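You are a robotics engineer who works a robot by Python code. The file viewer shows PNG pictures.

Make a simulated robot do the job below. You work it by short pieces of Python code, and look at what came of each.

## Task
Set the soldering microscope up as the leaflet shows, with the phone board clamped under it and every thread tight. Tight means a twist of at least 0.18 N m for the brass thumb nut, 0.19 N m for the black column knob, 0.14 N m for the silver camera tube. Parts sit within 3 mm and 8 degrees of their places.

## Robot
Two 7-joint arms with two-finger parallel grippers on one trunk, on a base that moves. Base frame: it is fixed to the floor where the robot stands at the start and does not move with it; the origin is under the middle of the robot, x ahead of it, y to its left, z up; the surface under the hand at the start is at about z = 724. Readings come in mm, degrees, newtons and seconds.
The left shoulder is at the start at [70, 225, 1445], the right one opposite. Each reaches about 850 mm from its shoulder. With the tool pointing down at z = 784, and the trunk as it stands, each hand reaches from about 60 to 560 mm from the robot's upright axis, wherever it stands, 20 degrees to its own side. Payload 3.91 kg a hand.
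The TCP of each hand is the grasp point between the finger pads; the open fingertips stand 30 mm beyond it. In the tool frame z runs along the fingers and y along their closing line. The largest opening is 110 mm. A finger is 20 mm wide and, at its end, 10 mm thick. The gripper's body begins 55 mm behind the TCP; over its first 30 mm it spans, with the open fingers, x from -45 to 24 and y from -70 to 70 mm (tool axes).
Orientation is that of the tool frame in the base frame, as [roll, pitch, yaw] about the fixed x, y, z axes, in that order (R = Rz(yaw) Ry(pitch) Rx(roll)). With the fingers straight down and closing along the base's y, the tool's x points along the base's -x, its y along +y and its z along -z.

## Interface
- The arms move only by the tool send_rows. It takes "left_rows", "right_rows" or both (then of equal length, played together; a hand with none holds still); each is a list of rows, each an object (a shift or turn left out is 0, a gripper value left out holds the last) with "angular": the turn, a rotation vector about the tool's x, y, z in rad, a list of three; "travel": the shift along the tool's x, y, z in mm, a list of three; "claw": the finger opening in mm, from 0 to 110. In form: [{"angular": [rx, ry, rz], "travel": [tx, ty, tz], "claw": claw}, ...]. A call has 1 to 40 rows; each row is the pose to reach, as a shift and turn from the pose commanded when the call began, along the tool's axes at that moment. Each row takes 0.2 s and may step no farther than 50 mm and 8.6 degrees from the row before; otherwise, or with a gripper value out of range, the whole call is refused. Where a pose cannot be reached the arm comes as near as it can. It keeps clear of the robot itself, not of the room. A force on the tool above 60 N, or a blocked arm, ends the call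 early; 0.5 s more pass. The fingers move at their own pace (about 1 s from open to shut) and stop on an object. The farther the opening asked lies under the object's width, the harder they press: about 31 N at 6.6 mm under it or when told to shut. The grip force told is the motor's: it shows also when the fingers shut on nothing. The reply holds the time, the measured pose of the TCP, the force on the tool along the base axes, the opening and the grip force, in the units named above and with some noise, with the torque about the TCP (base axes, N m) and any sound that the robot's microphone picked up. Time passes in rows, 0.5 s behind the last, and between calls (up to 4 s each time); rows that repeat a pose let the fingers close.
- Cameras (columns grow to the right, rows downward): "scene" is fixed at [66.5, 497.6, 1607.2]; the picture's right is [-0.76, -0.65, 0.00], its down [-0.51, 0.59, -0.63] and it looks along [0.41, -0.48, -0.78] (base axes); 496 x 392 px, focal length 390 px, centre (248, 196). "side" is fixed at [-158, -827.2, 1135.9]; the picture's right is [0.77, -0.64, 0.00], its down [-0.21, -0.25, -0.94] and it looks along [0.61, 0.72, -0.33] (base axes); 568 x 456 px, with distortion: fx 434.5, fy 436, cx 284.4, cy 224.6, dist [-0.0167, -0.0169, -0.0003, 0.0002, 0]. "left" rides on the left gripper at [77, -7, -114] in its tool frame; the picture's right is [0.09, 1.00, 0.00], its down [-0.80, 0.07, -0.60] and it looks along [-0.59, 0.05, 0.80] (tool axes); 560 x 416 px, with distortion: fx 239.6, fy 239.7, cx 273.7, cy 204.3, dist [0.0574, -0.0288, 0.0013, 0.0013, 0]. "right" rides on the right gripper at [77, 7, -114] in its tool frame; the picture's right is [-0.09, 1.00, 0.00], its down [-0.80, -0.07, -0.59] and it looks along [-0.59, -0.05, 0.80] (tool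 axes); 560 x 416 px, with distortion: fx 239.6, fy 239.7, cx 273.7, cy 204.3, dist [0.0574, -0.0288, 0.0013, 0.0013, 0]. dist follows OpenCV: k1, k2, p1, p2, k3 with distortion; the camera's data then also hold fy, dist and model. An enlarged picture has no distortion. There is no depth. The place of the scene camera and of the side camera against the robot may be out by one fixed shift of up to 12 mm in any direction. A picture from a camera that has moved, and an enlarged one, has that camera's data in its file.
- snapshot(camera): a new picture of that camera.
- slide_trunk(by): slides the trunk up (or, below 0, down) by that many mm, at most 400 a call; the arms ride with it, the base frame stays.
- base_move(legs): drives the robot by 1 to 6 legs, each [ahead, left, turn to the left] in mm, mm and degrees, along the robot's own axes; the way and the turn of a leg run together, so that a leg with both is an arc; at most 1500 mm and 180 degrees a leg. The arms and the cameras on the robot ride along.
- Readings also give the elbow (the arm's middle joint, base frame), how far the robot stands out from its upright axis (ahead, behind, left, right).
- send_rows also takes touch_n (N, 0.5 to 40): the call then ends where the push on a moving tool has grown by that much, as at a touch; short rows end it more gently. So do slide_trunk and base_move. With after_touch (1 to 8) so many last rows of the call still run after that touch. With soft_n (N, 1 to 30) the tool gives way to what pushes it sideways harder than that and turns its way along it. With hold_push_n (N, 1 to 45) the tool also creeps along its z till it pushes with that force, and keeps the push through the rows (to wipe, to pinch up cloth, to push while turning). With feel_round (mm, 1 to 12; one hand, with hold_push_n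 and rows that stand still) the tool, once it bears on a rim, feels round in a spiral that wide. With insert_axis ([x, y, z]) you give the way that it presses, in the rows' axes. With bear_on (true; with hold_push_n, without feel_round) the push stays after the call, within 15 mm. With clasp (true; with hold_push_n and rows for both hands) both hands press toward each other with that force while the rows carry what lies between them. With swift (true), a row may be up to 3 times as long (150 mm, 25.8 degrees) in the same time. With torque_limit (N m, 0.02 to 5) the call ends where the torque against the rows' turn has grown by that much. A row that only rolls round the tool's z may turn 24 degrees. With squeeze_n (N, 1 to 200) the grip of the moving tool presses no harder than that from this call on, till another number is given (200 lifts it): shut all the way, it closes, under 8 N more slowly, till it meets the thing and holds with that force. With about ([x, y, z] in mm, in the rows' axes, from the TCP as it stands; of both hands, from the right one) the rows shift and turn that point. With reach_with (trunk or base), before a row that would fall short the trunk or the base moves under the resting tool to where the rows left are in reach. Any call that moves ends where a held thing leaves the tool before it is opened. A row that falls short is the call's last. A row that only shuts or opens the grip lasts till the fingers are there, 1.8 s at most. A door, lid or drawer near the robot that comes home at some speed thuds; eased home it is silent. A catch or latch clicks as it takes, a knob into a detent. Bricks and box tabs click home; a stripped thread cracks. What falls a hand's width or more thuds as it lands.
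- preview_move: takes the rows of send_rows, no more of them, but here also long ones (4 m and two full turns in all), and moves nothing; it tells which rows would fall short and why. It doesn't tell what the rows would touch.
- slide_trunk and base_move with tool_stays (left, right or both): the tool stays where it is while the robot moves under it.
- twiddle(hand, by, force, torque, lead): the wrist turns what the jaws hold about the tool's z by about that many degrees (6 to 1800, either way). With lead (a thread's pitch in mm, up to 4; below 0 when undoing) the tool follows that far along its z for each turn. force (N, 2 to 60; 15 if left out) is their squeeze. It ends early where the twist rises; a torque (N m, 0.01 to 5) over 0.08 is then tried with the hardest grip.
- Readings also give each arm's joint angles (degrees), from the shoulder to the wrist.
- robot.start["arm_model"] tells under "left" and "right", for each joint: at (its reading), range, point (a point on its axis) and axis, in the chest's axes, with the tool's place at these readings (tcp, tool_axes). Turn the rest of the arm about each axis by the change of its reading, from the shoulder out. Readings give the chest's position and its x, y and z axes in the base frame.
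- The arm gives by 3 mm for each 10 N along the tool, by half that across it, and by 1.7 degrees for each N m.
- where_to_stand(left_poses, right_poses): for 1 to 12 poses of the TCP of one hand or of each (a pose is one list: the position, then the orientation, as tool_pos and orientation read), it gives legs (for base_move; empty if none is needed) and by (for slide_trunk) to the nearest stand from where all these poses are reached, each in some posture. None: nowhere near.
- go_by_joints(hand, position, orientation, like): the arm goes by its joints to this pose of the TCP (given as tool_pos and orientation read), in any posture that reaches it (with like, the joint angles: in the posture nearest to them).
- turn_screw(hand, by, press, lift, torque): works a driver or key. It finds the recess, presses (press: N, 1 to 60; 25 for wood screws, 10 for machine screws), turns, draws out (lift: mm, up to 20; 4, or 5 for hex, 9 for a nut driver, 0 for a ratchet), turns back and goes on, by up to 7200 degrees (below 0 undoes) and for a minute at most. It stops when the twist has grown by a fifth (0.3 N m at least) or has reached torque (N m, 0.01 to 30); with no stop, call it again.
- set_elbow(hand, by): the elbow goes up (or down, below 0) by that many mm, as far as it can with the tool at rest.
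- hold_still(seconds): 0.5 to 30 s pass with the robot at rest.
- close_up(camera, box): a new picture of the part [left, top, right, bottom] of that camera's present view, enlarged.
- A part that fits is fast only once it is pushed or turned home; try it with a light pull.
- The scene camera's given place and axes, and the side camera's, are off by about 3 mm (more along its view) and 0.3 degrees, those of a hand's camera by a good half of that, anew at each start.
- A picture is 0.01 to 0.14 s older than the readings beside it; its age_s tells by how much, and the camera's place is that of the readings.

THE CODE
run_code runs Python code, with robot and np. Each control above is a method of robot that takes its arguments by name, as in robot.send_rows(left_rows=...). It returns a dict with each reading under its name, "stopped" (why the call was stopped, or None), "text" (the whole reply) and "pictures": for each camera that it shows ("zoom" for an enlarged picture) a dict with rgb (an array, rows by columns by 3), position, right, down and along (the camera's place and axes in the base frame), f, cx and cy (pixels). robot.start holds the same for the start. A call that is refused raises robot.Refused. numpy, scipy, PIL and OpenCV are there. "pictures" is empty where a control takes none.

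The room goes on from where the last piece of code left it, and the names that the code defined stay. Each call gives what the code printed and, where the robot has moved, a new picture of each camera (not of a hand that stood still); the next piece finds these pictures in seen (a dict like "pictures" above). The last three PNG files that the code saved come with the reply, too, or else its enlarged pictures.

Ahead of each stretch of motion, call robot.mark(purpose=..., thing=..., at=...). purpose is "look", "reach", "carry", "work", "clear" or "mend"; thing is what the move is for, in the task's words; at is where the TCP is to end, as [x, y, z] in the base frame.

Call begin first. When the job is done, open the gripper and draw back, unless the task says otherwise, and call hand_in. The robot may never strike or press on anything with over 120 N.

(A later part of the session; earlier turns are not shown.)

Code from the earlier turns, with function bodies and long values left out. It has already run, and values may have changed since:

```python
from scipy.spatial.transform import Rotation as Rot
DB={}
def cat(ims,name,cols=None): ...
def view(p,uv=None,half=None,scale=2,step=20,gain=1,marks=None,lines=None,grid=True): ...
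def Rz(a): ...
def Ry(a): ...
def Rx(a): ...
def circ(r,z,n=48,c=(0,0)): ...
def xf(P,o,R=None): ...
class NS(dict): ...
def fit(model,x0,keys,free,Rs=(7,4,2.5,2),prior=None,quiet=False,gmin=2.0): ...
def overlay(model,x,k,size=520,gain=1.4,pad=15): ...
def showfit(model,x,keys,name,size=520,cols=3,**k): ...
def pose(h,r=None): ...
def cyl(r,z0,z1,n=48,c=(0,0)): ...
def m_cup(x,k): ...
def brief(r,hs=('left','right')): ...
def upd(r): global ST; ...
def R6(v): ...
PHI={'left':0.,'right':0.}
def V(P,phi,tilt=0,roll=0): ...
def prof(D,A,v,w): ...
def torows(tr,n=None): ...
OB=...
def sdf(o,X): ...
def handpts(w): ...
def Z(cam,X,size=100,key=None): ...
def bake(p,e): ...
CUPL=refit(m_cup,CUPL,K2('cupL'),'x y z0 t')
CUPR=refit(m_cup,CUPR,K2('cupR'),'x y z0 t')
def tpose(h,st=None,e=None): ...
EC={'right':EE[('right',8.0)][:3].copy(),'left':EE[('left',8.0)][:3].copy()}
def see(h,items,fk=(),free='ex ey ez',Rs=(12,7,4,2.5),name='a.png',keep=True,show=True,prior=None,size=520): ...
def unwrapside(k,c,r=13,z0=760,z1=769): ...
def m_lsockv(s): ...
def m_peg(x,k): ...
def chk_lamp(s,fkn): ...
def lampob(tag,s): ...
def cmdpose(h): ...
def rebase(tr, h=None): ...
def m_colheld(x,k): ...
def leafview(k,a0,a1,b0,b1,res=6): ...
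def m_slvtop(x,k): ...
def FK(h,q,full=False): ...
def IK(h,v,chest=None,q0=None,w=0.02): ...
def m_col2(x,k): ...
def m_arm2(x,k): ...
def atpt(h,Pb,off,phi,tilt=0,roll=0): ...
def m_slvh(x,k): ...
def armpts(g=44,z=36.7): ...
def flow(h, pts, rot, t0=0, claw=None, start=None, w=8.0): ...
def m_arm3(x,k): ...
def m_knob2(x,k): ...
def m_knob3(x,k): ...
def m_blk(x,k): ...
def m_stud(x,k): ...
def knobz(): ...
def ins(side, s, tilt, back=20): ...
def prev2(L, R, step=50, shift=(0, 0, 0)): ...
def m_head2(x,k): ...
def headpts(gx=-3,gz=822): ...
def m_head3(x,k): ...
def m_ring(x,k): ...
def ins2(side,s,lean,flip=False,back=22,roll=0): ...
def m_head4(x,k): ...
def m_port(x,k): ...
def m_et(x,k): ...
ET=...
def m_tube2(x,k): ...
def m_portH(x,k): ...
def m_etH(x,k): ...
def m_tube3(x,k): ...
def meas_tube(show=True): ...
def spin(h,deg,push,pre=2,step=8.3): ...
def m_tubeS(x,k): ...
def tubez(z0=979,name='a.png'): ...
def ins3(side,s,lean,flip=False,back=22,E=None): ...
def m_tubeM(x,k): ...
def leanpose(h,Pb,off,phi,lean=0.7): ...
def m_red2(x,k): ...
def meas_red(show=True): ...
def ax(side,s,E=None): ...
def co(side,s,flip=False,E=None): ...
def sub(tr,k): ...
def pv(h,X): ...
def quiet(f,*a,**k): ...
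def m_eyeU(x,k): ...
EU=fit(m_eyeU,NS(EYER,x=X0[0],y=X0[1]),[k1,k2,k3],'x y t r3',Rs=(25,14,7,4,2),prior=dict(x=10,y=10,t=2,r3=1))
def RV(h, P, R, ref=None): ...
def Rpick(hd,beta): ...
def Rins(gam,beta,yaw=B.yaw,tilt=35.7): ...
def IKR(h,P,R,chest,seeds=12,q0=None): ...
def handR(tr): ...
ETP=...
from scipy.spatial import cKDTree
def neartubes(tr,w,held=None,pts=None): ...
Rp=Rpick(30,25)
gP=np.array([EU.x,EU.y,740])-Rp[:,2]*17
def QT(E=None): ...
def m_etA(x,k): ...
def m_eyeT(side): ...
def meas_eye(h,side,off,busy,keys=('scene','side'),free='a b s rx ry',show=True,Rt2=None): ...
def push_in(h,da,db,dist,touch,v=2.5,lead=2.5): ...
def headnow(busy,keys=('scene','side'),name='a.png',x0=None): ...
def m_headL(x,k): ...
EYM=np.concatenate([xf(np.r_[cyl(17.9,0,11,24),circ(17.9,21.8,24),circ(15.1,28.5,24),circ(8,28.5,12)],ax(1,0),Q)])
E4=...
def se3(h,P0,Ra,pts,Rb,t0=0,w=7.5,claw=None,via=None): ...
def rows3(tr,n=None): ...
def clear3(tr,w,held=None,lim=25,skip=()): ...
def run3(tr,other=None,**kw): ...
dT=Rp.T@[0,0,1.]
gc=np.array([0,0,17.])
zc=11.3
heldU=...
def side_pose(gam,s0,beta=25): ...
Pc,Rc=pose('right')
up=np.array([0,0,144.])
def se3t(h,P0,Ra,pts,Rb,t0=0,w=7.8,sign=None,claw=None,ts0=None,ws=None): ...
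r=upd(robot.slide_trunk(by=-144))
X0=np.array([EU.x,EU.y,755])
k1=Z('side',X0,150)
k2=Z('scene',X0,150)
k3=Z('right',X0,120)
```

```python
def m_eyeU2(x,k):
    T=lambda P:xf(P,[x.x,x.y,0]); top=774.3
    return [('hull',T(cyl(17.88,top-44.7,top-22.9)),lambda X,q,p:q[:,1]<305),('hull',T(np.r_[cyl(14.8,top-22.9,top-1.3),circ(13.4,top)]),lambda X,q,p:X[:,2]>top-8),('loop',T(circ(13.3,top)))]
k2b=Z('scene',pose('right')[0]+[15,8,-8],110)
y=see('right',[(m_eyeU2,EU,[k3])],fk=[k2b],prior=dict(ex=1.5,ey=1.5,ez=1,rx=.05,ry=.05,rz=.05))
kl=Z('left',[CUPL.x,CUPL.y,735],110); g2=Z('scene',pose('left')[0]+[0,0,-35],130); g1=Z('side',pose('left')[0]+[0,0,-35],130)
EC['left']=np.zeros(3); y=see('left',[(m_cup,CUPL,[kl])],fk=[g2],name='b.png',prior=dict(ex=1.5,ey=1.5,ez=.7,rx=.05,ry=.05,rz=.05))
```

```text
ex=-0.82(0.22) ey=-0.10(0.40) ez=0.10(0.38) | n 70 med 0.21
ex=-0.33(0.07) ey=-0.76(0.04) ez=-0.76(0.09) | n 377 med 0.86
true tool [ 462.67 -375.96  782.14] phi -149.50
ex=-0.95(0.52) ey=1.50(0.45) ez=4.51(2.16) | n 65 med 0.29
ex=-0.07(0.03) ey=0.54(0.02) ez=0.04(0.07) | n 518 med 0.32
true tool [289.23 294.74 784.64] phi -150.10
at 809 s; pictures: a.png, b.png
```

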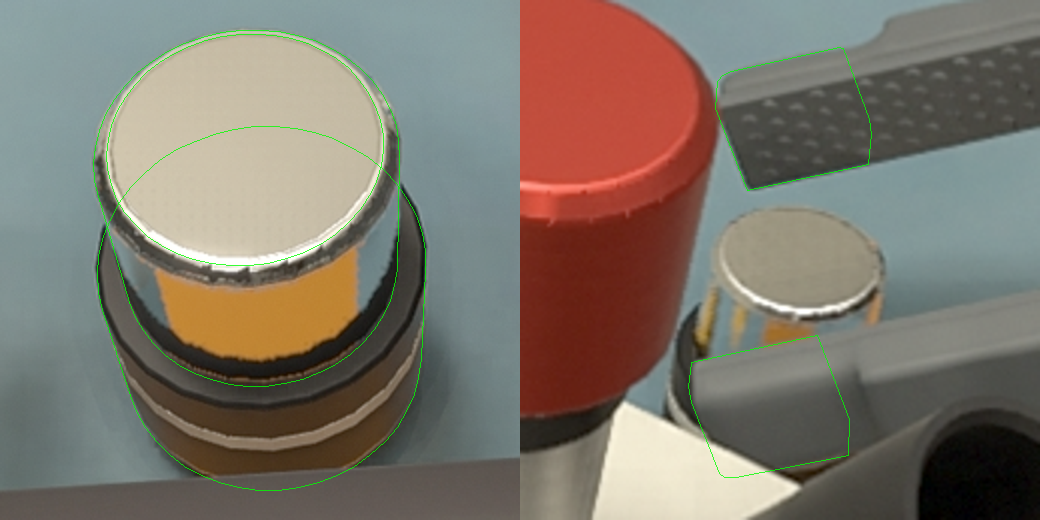

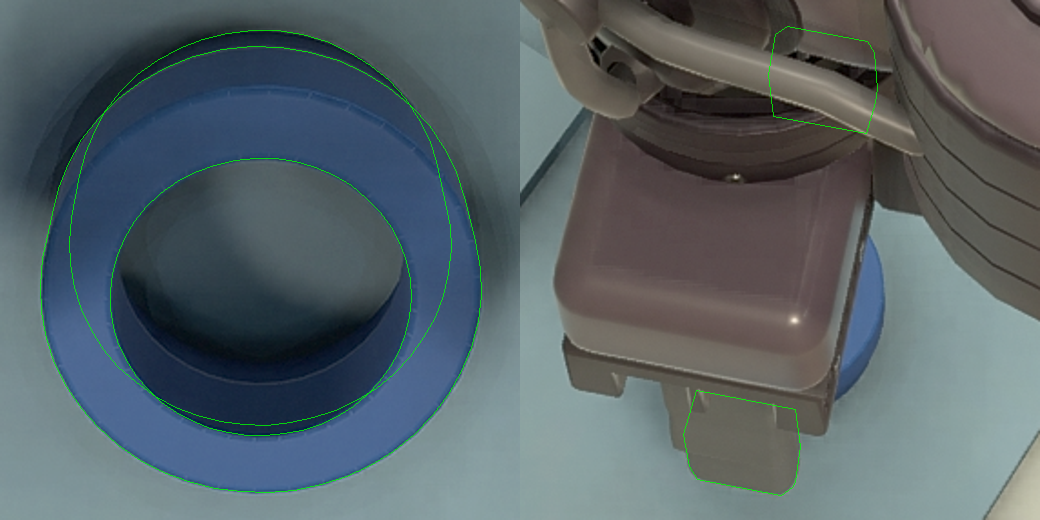

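```python
Pc,Rc=pose('right'); tgt=gP-EC['right']+[0,0,0.5]
t=se3('right',Pc,Rc,[(tgt,0,7)],Rp,w=0.3)
robot.mark(purpose='mend',thing='eyepiece',at=[float(v) for v in gP])
r=run3(t,touch_n=6)
k3=Z('right',[EU.x,EU.y,755],120); k2b=Z('scene',pose('right')[0]+[15,8,-8],110); k1=Z('side',[EU.x,EU.y,740],150)
def m_eyeU3(x,k):
    T=lambda P:xf(P,[x.x,x.y,0]); top=774.3
    return [('hull',T(np.r_[cyl(14.8,top-22.9,top-1.3),circ(13.4,top)]),lambda X,q,p:X[:,2]>top-8),('loop',T(circ(13.3,top))),('hull',T(cyl(17.88,top-44.7,top-22.9)))]
y=see('right',[(m_eyeU3,EU,[k3])],fk=[k2b],prior=dict(ex=1.5,ey=1.5,ez=.7,rx=.05,ry=.05,rz=.05))
Pt,Rt=tpose('right'); print('axis point at z=740 in tool',(np.array([EU.x,EU.y,740])-Pt)@Rt)
```

```text
turn 0 deg ends at 2.4, way at 7.4
t=811.0 stop=None
 right P[463.2, -377.3, 748.5] O[179.6, -64.8, 30.6] F[0.0, 0.0, -0.6] T[0.02, 0.01, -0.01] w=64.1 g=0.0 q[1, 5, 38, 58, -62, -10, 154] 
 chest [-23.2, -73.5, 1301.3] ["right joints allow a turn about the tool's z of: [210.0, -360.0]", 'stops so far: 2']
 err [ 0.63 -0.26  0.05] [-0.25  0.09  0.24]
ex=-0.52(0.38) ey=-0.55(0.72) ez=-1.36(0.75) | n 50 med 0.57
ex=-1.02(0.05) ey=-0.92(0.04) ez=-1.60(0.06) | n 397 med 0.58
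true tool [ 462.18 -378.22  746.9 ] phi -149.40
axis point at z=740 in tool [ 0.43 -0.29 17.12]
at 811 s; pictures: scene, right, side, a.png
```

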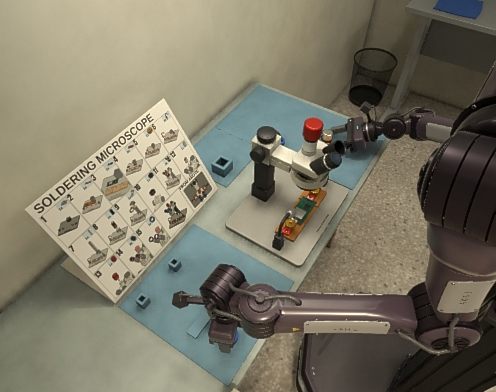

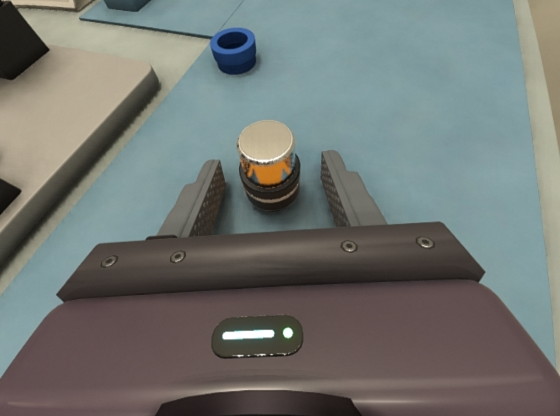

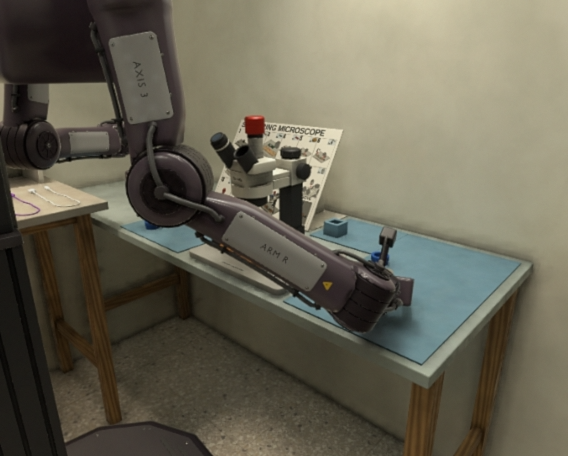

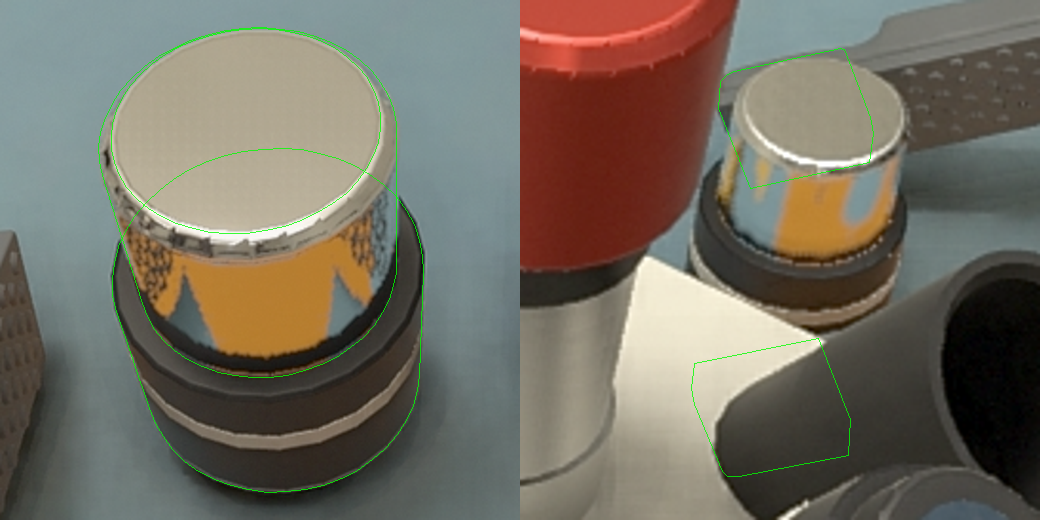

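```python
r=upd(robot.send_rows(right_rows=[dict(claw=0)],squeeze_n=16)); brief(r,['right'])
def m_eyeH(y,k):
    # eyepiece in the right tool's frame; y.x,y.y,y.z: grasp centre, y.b: pitch
    P,R=pose('right',DB[k]['st']); bake(DB[k],np.zeros(6)) if k.startswith('right') else None
    d=Ry(y.b)@Rx(y.r)@dT; u=np.cross([0,1,0],d); u/=np.linalg.norm(u); Q=np.c_[u,np.cross(d,u),d]; T=lambda A:xf(xf(A,[y.x,y.y,y.z],Q),P,R)
    L=lambda X:((X-P)@R-[y.x,y.y,y.z])@Q
    return [('hull',T(np.r_[cyl(14.8,zc,zc+21.6),circ(13.4,zc+22.9)]),lambda X,q,p:L(X)[:,2]>zc+15),('loop',T(circ(13.3,zc+22.9))),('hull',T(cyl(17.88,zc-21.8,zc)),lambda X,q,p:abs(L(X)[:,1])<15)]
def inhand(name='a.png',x0=None,show=True):
    P,R=pose('right'); k=Z('right',P+R@[8,0,14],110); y=fit(m_eyeH,x0 or dict(x=0.4,y=0,z=17.1,b=0,r=0),[k],'x y z b r',prior=dict(x=2,y=1,z=2,b=2,r=1))
    if show: showfit(m_eyeH,y,[k],name,600)
    return y
IH=inhand()
```

```text
t=813.0 stop=None
 right P[463.3, -376.9, 748.4] O[-179.6, -65.0, 30.0] F[-0.7, 0.5, 1.9] T[0.01, -0.02, -0.03] w=34.9 g=13.7 q[1, 5, 38, 57, -62, -10, 155] 
 chest [-23.6, -73.1, 1301.4] ["right joints allow a turn about the tool's z of: [210.0, -360.0]", 'stops so far: 2']
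x=0.07(0.04) y=-0.10(0.04) z=17.11(0.08) b=-0.34(0.06) r=-0.20(0.18) | n 295 med 0.28
at 813 s; pictures: scene, right, side, a.png
```

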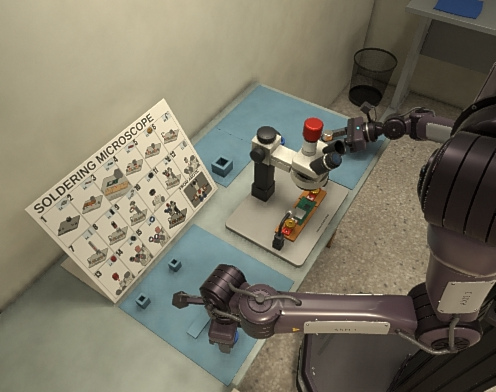

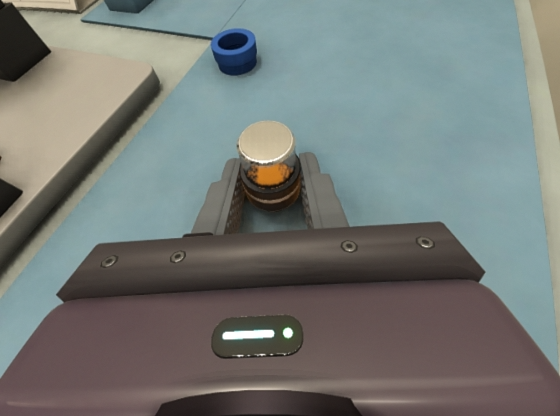

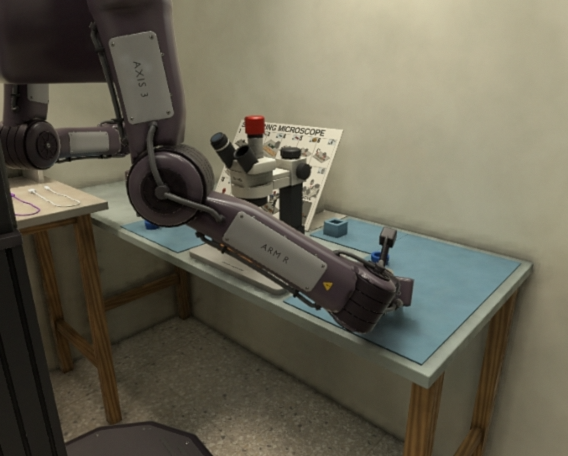

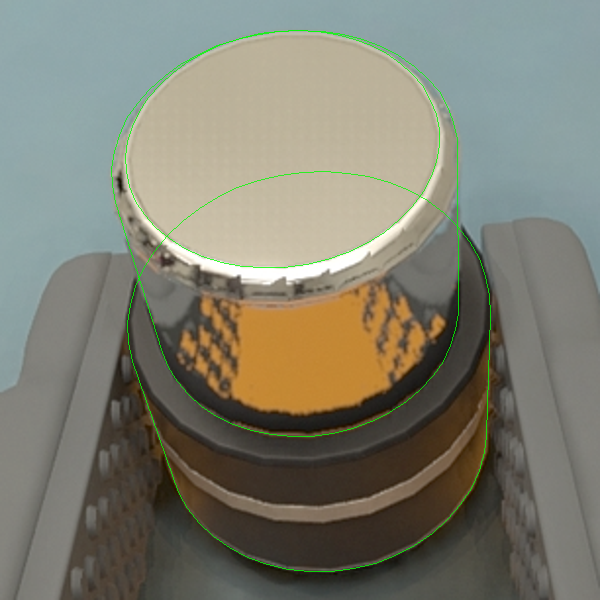

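```python
I2=inhand(show=False); OB.pop('eyeU',None)
gam=-10; Pe,Re=side_pose(gam,22.9+8); P2,_=side_pose(gam,43); Pc,Rc=pose('right')
t=se3t('right',Pc,Rc,[(Pc+[-10,0,100],0,22),(P2-60*Re[:,2],2.5,12.5),(P2,2.2,14),(Pe,1.2,6)],Re,t0=2,sign=-1,w=8.2)
clear3(t,35,heldU); tx=robot.preview_move(right_rows=rows3(t))['text']; print(tx); print(np.round(t['P'][::3]))
if 'every row' in tx and abs(I2.z-IH.z)<1 and abs(I2.x-IH.x)<1:
    robot.mark(purpose='mend',thing='eyepiece',at=[float(v) for v in Pe])
    r=run3(t)
    M=ax(-1,15); ks=Z('scene',M,120); kd=Z('side',M,120); kl=Z('right',M,150)
    cat([view(DB[k],scale=1,grid=False,gain=1.4) for k in(ks,kd,kl)],'a.png',3)
```

```text
x=0.07(0.04) y=-0.10(0.04) z=17.10(0.07) b=-0.32(0.06) r=-0.21(0.18) | n 295 med 0.28
swing 93 twist -227 ends at 34.4, way at 36.9
clear 37 rows {'table': (3.7, 0), 'held:table': (1.1, 0), 'tubes': (21.5, 30), 'held:tubes': (3.7, 31)}
every row is in reach
[[ 463. -377.  748.]
 [ 459. -377.  787.]
 [ 452. -374.  847.]
 [ 435. -351.  871.]
 [ 418. -326.  893.]
 [ 400. -301.  915.]
 [ 383. -276.  937.]
 [ 366. -251.  959.]
 [ 349. -226.  980.]
 [ 331. -201. 1002.]
 [ 315. -174. 1018.]
 [ 298. -140. 1028.]
 [ 302. -135. 1020.]]
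t=821.3 stop=None
 right P[303.6, -132.9, 1017.0] O[-66.4, 51.6, 45.6] F[0.4, 0.8, -1.3] T[-0.01, 0.01, 0.02] w=34.9 g=13.7 q[34, 44, -61, 88, -70, 69, -35] 
 chest [-22.0, -73.1, 1300.8] ["right joints allow a turn about the tool's z of: [210.0, -230.0]", 'stops so far: 2']
 err [ 0.97  2.5  -2.02] [-0.33  0.27 -0.33]
at 821 s; pictures: scene, right, side, a.png
```

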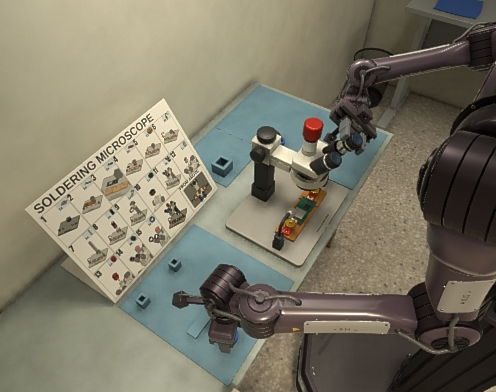

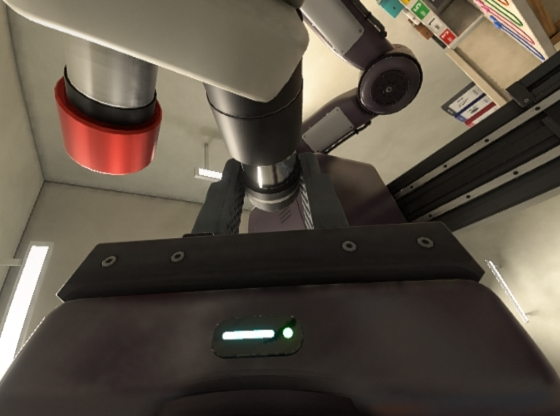

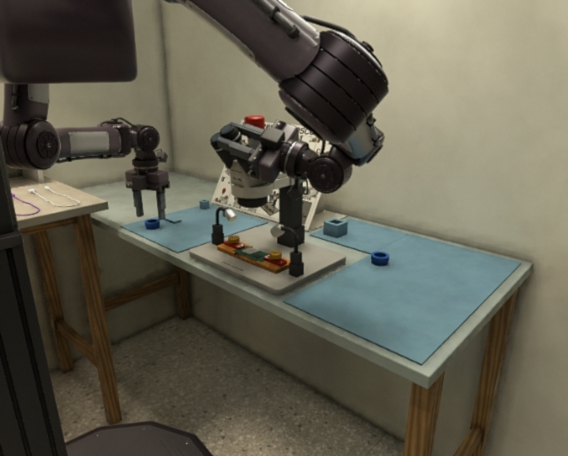

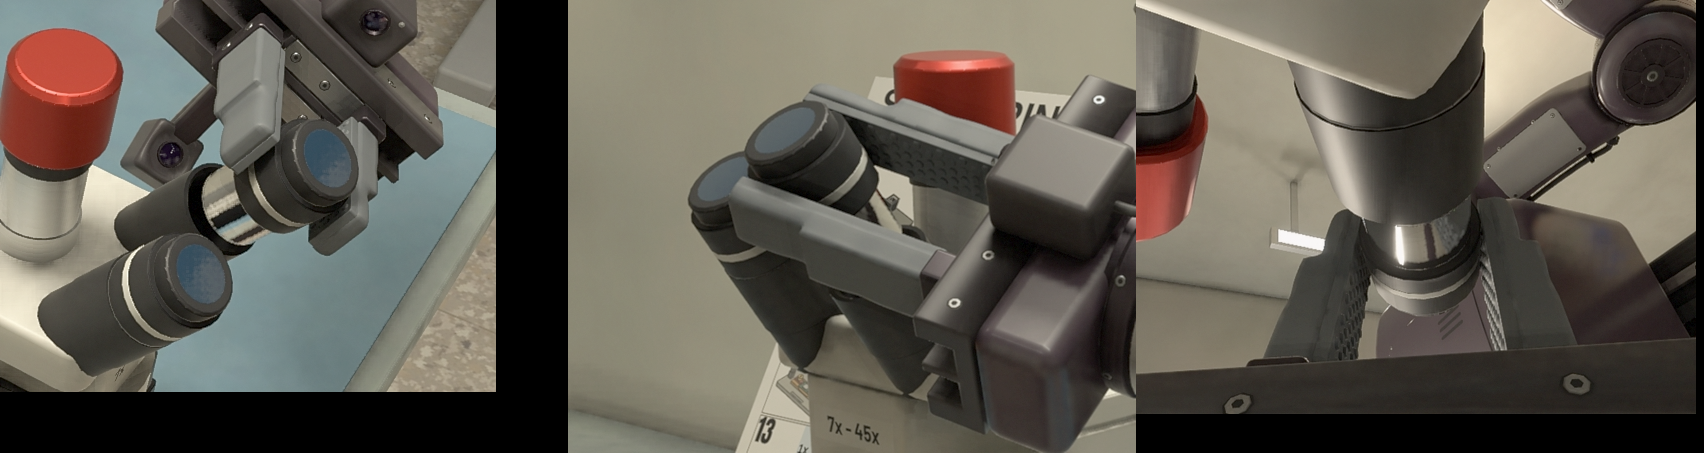

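```python
def m_eyeS(y,k):
    Q=QT()@Ry(y.ry)@Rx(y.rx); o=ax(-1,0)+QT()@[y.a,y.b,y.s]; T=lambda P:xf(P,o,Q); L=lambda X:(X-o)@Q; S=[]
    if k.startswith('scene'):
        S.append(('hull',T(np.r_[cyl(14.8,1.3,22.9),circ(13.4,0)]),lambda X,q,p:(L(X)[:,2]<12)&(L(X)[:,2]+y.s>0)))
        S.append(('hull',T(np.r_[cyl(15.1,44.7,50.6),circ(14.3,51.4)]),lambda X,q,p:L(X)[:,2]>46))
        S.append(('loop',T(circ(y.rl,51.4))))
    elif k.startswith('side'):
        S.append(('hull',T(np.r_[cyl(15.1,44.7,50.6),circ(14.3,51.4)]),lambda X,q,p:(L(X)[:,2]>49)&(L(X)[:,0]>-10)))
        S.append(('loop',T(circ(y.rl,51.4))))
    else:
        S.append(('hull',T(cyl(14.8,1.3,22.9)),lambda X,q,p:(L(X)[:,2]>4)&(L(X)[:,2]<20)))
    return S
def meas_side(free='a b s rx ry rl',x0=None):
    M=ax(-1,15); ks=Z('scene',M,110); kd=Z('side',M,110)
    Pt,Rt=pose('right'); q=(Pt+Rt@(gc+dT*(zc+22.9))-ax(-1,0))@QT(); dd=-(Rt@dT)@QT(); print('by reading',q,np.degrees(dd[:2]))
    y=fit(m_eyeS,x0 or dict(a=q[0],b=q[1],s=q[2],rx=-np.degrees(dd[1]),ry=np.degrees(dd[0]),rl=10.8),[ks,kd],free,Rs=(10,7,4,2.5,2),prior=dict(a=2,b=2,s=2,rx=.7,ry=.7,rl=1))
    e=fit(m_etA,NS(ET,busy=(1,-1)),[ks],'x y z',prior=dict(x=.3,y=.3,z=.3)); print('tubes moved',e.x-ET.x,e.y-ET.y,e.z-ET.z)
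    cat([overlay(lambda x,k:m_eyeS(y,k)+m_etA(NS(ET,busy=(1,-1)),k),y,k,750) for k in (ks,kd)],'a.png',2); return y
y=meas_side()
```

```text
by reading [-0.35  2.22  5.58] [0.3  0.44]
a=-1.22(0.11) b=1.81(0.13) s=5.39(0.05) rx=1.07(0.19) ry=2.70(0.15) rl=13.34(0.06) | n 232 med 0.67
x=317.54(0.18) y=-90.04(0.23) z=989.07(0.23) | n 51 med 0.26
tubes moved 0.09475022137934275 -0.0453341119902575 0.051672297030449954
at 821 s; pictures: a.png
```

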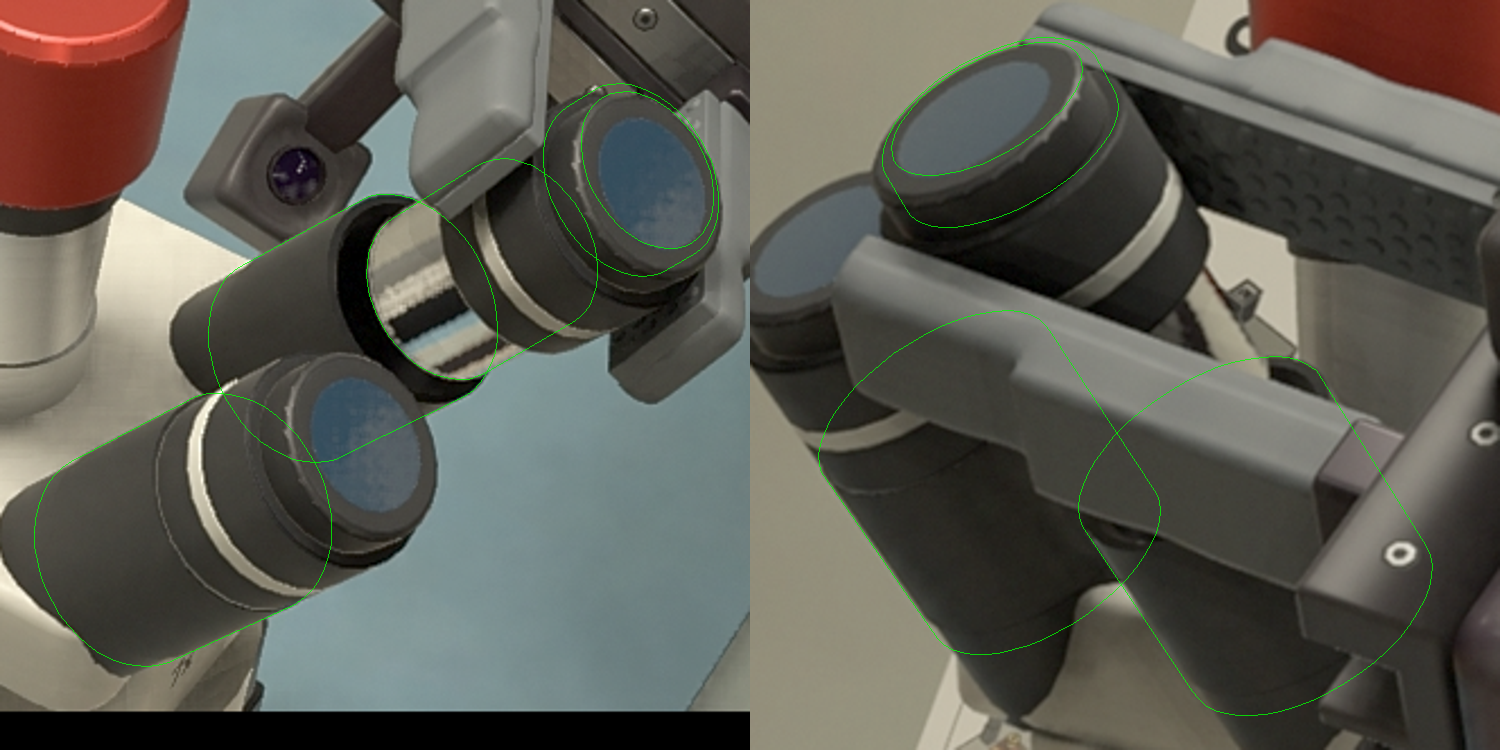

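```python
ks=Z('scene',ax(1,25),70); kd=Z('side',ax(1,25),70)
def m_lensL(y,k): return [('loop',xf(circ(y.rl,y.t),ax(1,0)+QT()@[y.a,y.b,0],QT()))]
LL=fit(m_lensL,dict(rl=10.9,t=28.5,a=0,b=0),[ks],'rl t a',Rs=(4,2.5,2),prior=dict(rl=.5,t=1,a=.3))
def m_eyeS(y,k):
    Q=QT()@Ry(y.ry)@Rx(y.rx); o=ax(-1,0)+QT()@[y.a,y.b,y.s]; T=lambda P:xf(P,o,Q); L=lambda X:(X-o)@Q; S=[('loop',T(circ(LL.rl,22.9+LL.t)))]
    if k.startswith('scene'): S.append(('hull',T(np.r_[cyl(14.8,1.3,22.9),circ(13.4,0)]),lambda X,q,p:(L(X)[:,2]<20)&(L(X)[:,2]+y.s>0)))
    else: S.append(('hull',T(cyl(17.88,22.9,44.7)),lambda X,q,p:(L(X)[:,0]>3)&(L(X)[:,2]<40)))
    return S
def meas_side(free='a b s rx ry',x0=None,Rs=(5,4,2.5,2)):
    M=ax(-1,15); ks=Z('scene',M,110); kd=Z('side',M,110)
    Pt,Rt=pose('right'); q=(Pt+Rt@(gc+dT*(zc+22.9))-ax(-1,0))@QT(); dd=-(Rt@dT)@QT(); print('by reading',q,np.degrees(dd[:2]))
    y=fit(m_eyeS,x0 or dict(a=q[0],b=q[1],s=q[2],rx=-np.degrees(dd[1]),ry=np.degrees(dd[0])),[ks,kd],free,Rs=Rs,prior=dict(a=2,b=2,s=2,rx=.7,ry=.7))
    cat([overlay(lambda x,k:m_eyeS(y,k)+m_etA(NS(ET,busy=(1,-1)),k)+m_lensL(LL,k),y,k,750) for k in (ks,kd)],'a.png',2); return y
y=meas_side(x0=dict(a=-1.2,b=1.8,s=5.4,rx=0,ry=0.3))
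```

```text
rl=10.95(0.05) t=29.52(0.07) a=-0.34(0.06) | n 59 med 0.11
by reading [-0.35  2.22  5.58] [0.3  0.44]
a=-1.14(0.11) b=0.45(0.21) s=4.25(0.06) rx=-1.49(0.23) ry=0.46(0.13) | n 194 med 0.40
at 821 s; pictures: a.png
```

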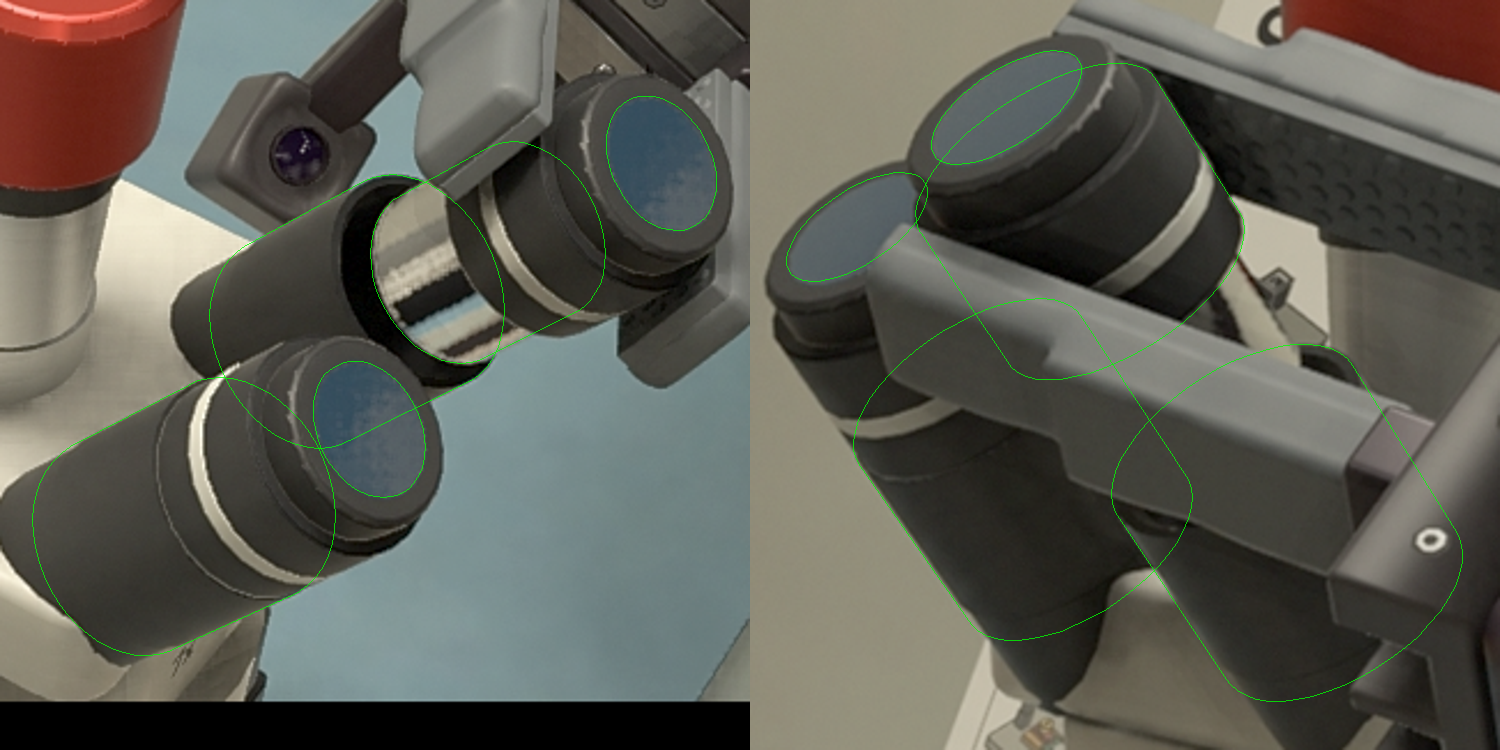

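```python
def push3(h,da,db,dist,touch,v=2.5,lead=2):
    P,R=pose(h); Q=QT(); a=P+Q@[da,db,-lead]; n=int(np.ceil((dist-lead)/v)); Ps=[P,a]+[a+Q@[0,0,-(dist-lead)*(i+1)/n] for i in range(n)]
    r=run3(dict(h=h,P=np.array(Ps),R=[R]*len(Ps),W=[None]*(len(Ps)-1)),touch_n=touch); print('went',(pose(h)[0]-P)@Q,'F',np.array(r[h+'_force'])@Q); return r
robot.mark(purpose='carry',thing='eyepiece',at=[float(v) for v in side_pose(gam,0)[0]])
r=push3('right',0.8,-1.4,32,7,lead=1.5)
P,R=pose('right'); q=(P+R@(gc+dT*(zc+22.9))-ax(-1,0))@QT()
def m_eyeS(y,k):
    Q=QT()@Ry(y.ry)@Rx(y.rx); o=ax(-1,0)+QT()@[y.a,y.b,y.s]; T=lambda P:xf(P,o,Q); return [('loop',T(circ(LL.rl,22.9+LL.t)))]
y=meas_side('a b s',x0=dict(a=0,b=0,s=q[2]-1.2,rx=0,ry=0),Rs=(7,4,2.5,2))
```

```text
t=824.8 stop=stopped in row 14 (right hand): the force on the tool changed by as much as was asked; the commanded pose now lies on the row's line, as far along as the tool got
 right P[319.8, -134.5, 995.5] O[-66.2, 51.2, 45.7] F[-0.6, 0.5, 2.5] T[0.12, -0.04, 0.02] w=35.2 g=14.3 q[41, 42, -72, 80, -68, 74, -40] 
 chest [-22.1, -73.0, 1300.9] ["right joints allow a turn about the tool's z of: [220.0, -240.0]", 'stops so far: 2', "stopped in row 14 (right hand): the force on the tool changed by as much as was asked; the commanded pose now lies on the row's line, as far along as the tool got"]
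 err [-3.16 -1.68  4.03] [ 0.37 -0.19 -0.06]
went [  0.49  -2.83 -26.81] F [1.   0.54 2.36]
by reading [  0.3   -0.48 -21.18] [0.08 0.19]
a=-0.12(0.05) b=-0.38(0.06) s=-22.61(0.04) | n 111 med 0.14
at 825 s; pictures: scene, right, side, a.png
```

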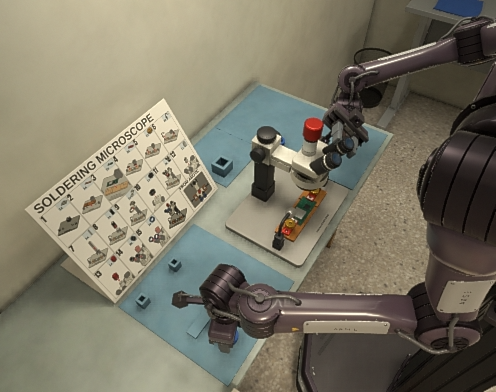

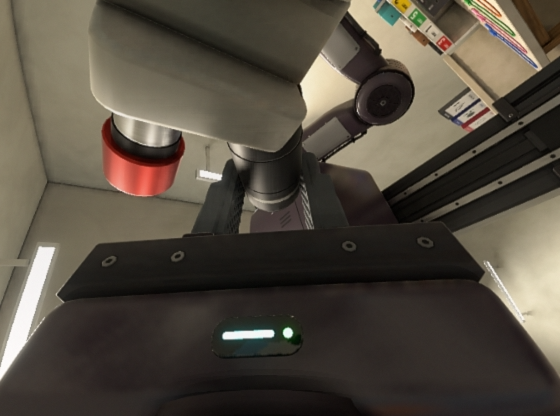

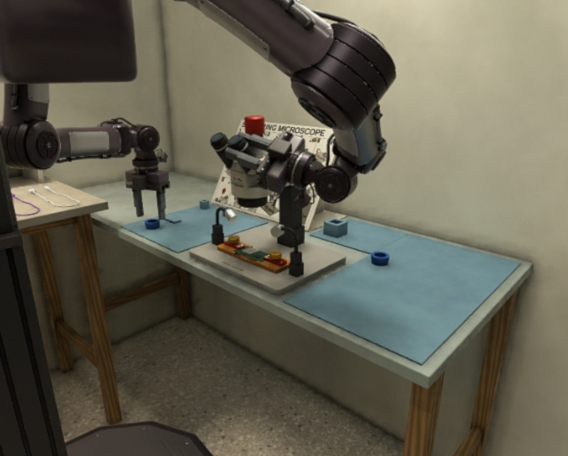

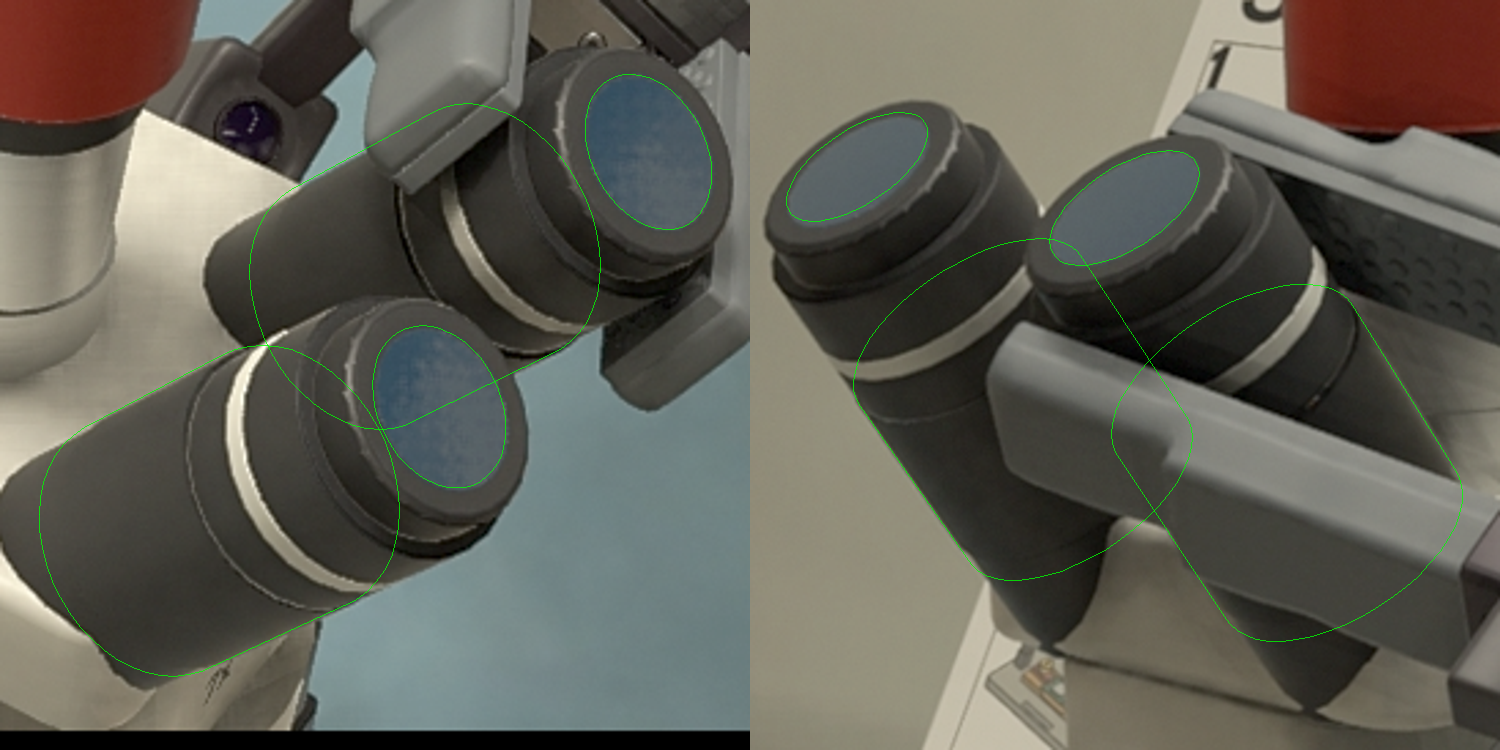

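```python
Q=QT(); EYM=np.concatenate([xf(np.r_[cyl(17.9,0,11,24),circ(17.9,21.8,24),circ(15.1,29,24),circ(8,29,12)],ax(s,0),Q) for s in(1,-1)])
Pc,Rc=pose('right'); hP=np.array([CUPR.x,CUPR.y,787.])
for ph in(0,25,-25):
    Rh=R6(V(hP,ph))
    t=se3t('right',Pc,Rc,[(Pc-62*Rc[:,2],0,20),([480,-275,930],1.5,20),(hP+[0,0,45],2.5,20),(hP,2.2,14)],Rh,t0=4,w=7.8,claw=[(8,62)])
    t=dict(h='right',P=np.r_[t['P'][:1],t['P']],R=t['R'][:1]+t['R'],W=[52]+t['W'])
    clear3(t,52); tt=dict(t,P=np.r_[t['P'],[hP-[0,0,29]]],R=t['R']+[Rh],W=t['W']+[None]); print(ph,robot.preview_move(right_rows=rows3(tt))['text'][:300])
```

```text
swing 105 twist 153 ends at 30.3, way at 25.2
clear 32 rows {'mTube': (22.2, 1), 'mRed': (16.9, 1), 'tubes': (8.5, 0), 'cupR': (4.3, 26), 'table': (24.0, 26)}
0 right hand would fall short: row 21, 22, 23, 24, 25, 26, 27, 28, 33 (row 21: the arm is stretched; short by 10.0 mm and 3.0 degrees; another posture of the arm reaches the last pose; with reach_with the robot looks for a place from which the rows are in reach)
swing 105 twist 128 ends at 27.7, way at 25.2
clear 29 rows {'mTube': (22.2, 1), 'mRed': (16.9, 1), 'tubes': (8.5, 0), 'cupR': (9.7, 26)}
25 right hand would fall short: row 23, 30 (row 23: joint 3 at its end (1 is at the shoulder); short by 15.0 mm and 8.0 degrees; another posture of the arm reaches the last pose; with reach_with the robot looks for a place from which the rows are in reach)
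swing 105 twist 178 ends at 33.0, way at 25.2
clear 34 rows {'mTube': (22.2, 1), 'mRed': (16.9, 1), 'tubes': (8.5, 3), 'cupR': (-0.6, 26), 'table': (20.1, 26)}
-25 right hand would fall short: row 19, 20, 21, 22, 23, 24, 25, 26, 27, 28, 29, 35 (row 19: the arm is stretched; short by 8.0 mm and 3.0 degrees; another posture of the arm reaches the last pose; with reach_with the robot looks for a place from which the rows are in reach)
at 825 s; pictures: scene, side
```

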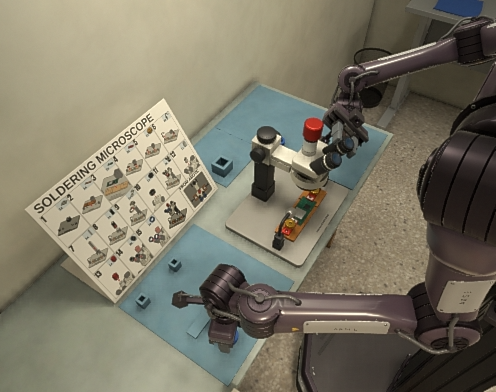

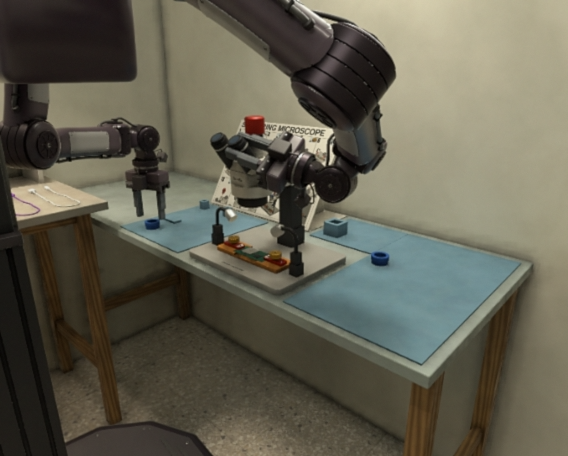

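```python
for ph in(45,70):
  for v in(13,):
    Rh=R6(V(hP,ph))
    t=se3t('right',Pc,Rc,[(Pc-62*Rc[:,2],0,20),([455,-290,880],1.5,v),(hP+[0,0,30],2.5,22),(hP,2.0,12)],Rh,t0=3.5,w=8.2,claw=[(8,62)])
    t=dict(h='right',P=np.r_[t['P'][:1],t['P']],R=t['R'][:1]+t['R'],W=[52]+t['W'])
    clear3(t,52); tt=dict(t,P=np.r_[t['P'],[hP-[0,0,15],hP-[0,0,29]]],R=t['R']+[Rh,Rh],W=t['W']+[None]*2); print(ph,robot.preview_move(right_rows=rows3(tt))['text'][:300])
```

```text
swing 105 twist 108 ends at 24.3, way at 29.4
clear 31 rows {'mTube': (22.2, 1), 'mRed': (16.9, 1), 'tubes': (8.5, 0), 'cupR': (14.4, 31)}
45 right hand would fall short: row 33 (row 33: joint 3 at its end (1 is at the shoulder); short by 8.0 mm and 0.0 degrees; another posture of the arm reaches the last pose; with reach_with the robot looks for a place from which the rows are in reach)
swing 105 twist 83 ends at 22.3, way at 29.4
clear 31 rows {'mTube': (22.2, 1), 'mRed': (16.9, 1), 'tubes': (8.5, 0), 'cupR': (14.5, 31)}
70 right hand would fall short: row 33 (row 33: joint 3 at its end (1 is at the shoulder); short by 8.0 mm and 0.0 degrees; another posture of the arm reaches the last pose; with reach_with the robot looks for a place from which the rows are in reach)
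at 825 s; pictures: scene, side
```

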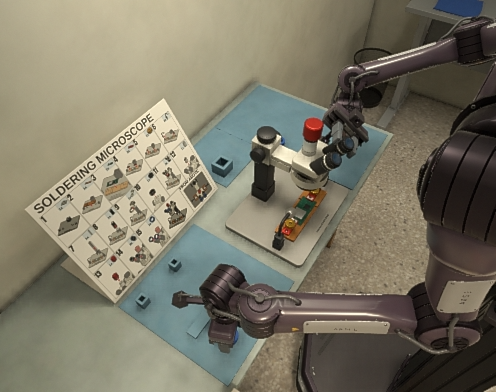

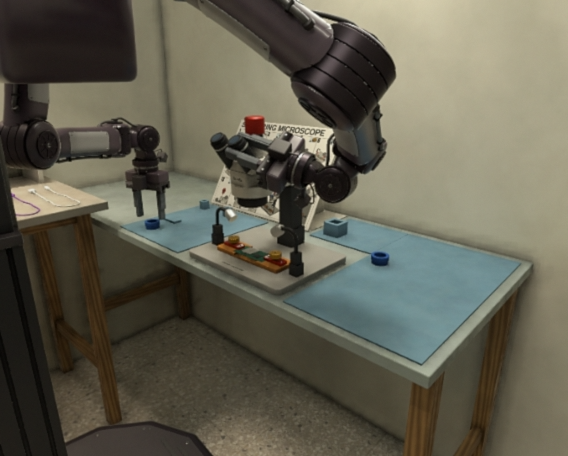

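```python
hP=np.array([CUPR.x,CUPR.y,785.5]); Rh=R6(V(hP,55))
t=se3t('right',Pc,Rc,[(Pc-62*Rc[:,2],0,20),([455,-290,880],1.5,14),(hP+[0,0,30],2.5,24),(hP,2.0,12)],Rh,t0=3.5,w=8.2,claw=[(8,62)])
t=dict(h='right',P=np.r_[t['P'][:1],t['P']],R=t['R'][:1]+t['R'],W=[52]+t['W'])
clear3(t,52); tx=robot.preview_move(right_rows=rows3(t))['text']; print(tx)
if 'every row' in tx:
    robot.mark(purpose='reach',thing='eye cup',at=[float(v) for v in hP])
    r=run3(t); PHI['right']=55.
    E4=headnow((1,-1),x0=0,name='b.png'); ET.update(x=E4.x,y=E4.y,z=E4.z,yaw=E4.yaw)
    ks=Z('scene',(ax(1,15)+ax(-1,15))/2,100); kd=Z('side',(ax(1,15)+ax(-1,15))/2,100)
    def m_lens(y,k): return [('loop',xf(circ(LL.rl,0),ax(s,0)+QT()@[y['a%d'%i],y['b%d'%i],y['t%d'%i]],QT())) for i,s in((1,1),(2,-1))]
    LN=fit(m_lens,dict(a1=0,b1=0,t1=29.5,a2=0,b2=0,t2=29.5),[ks,kd],'a1 b1 t1 a2 b2 t2',Rs=(5,4,2.5,2)); showfit(m_lens,LN,[ks,kd],'a.png',700,pad=90)
```

```text
swing 105 twist 98 ends at 23.5, way at 27.8
clear 29 rows {'mTube': (22.2, 1), 'mRed': (16.9, 1), 'tubes': (8.5, 0), 'cupR': (13.1, 29)}
every row is in reach
t=831.7 stop=None
 right P[593.1, -266.5, 784.2] O[-179.5, -0.2, -125.2] F[-0.4, 0.2, 0.3] T[-0.01, 0.0, -0.02] w=62.4 g=0.1 q[68, -2, -133, 12, -54, 32, 69] 
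 chest [-19.9, -72.6, 1299.6] ["right joints allow a turn about the tool's z of: [100.0, -260.0]", 'stops so far: 2']
 err [ 2.06  1.27 -1.3 ] [-0.45 -0.29 -0.2 ]
d=-0.06(0.09) ex=-0.49(0.21) ey=-1.13(0.36) ez=-0.03(0.23) | n 105 med 0.19
mouths [316.95 -91.07 988.99] yaw 4.324645640467305
a1=-0.19(0.05) b1=0.87(0.06) t1=28.90(0.04) a2=-0.28(0.05) b2=0.81(0.06) t2=28.75(0.04) | n 221 med 0.14
at 832 s; pictures: scene, right, side, b.png, a.png
```

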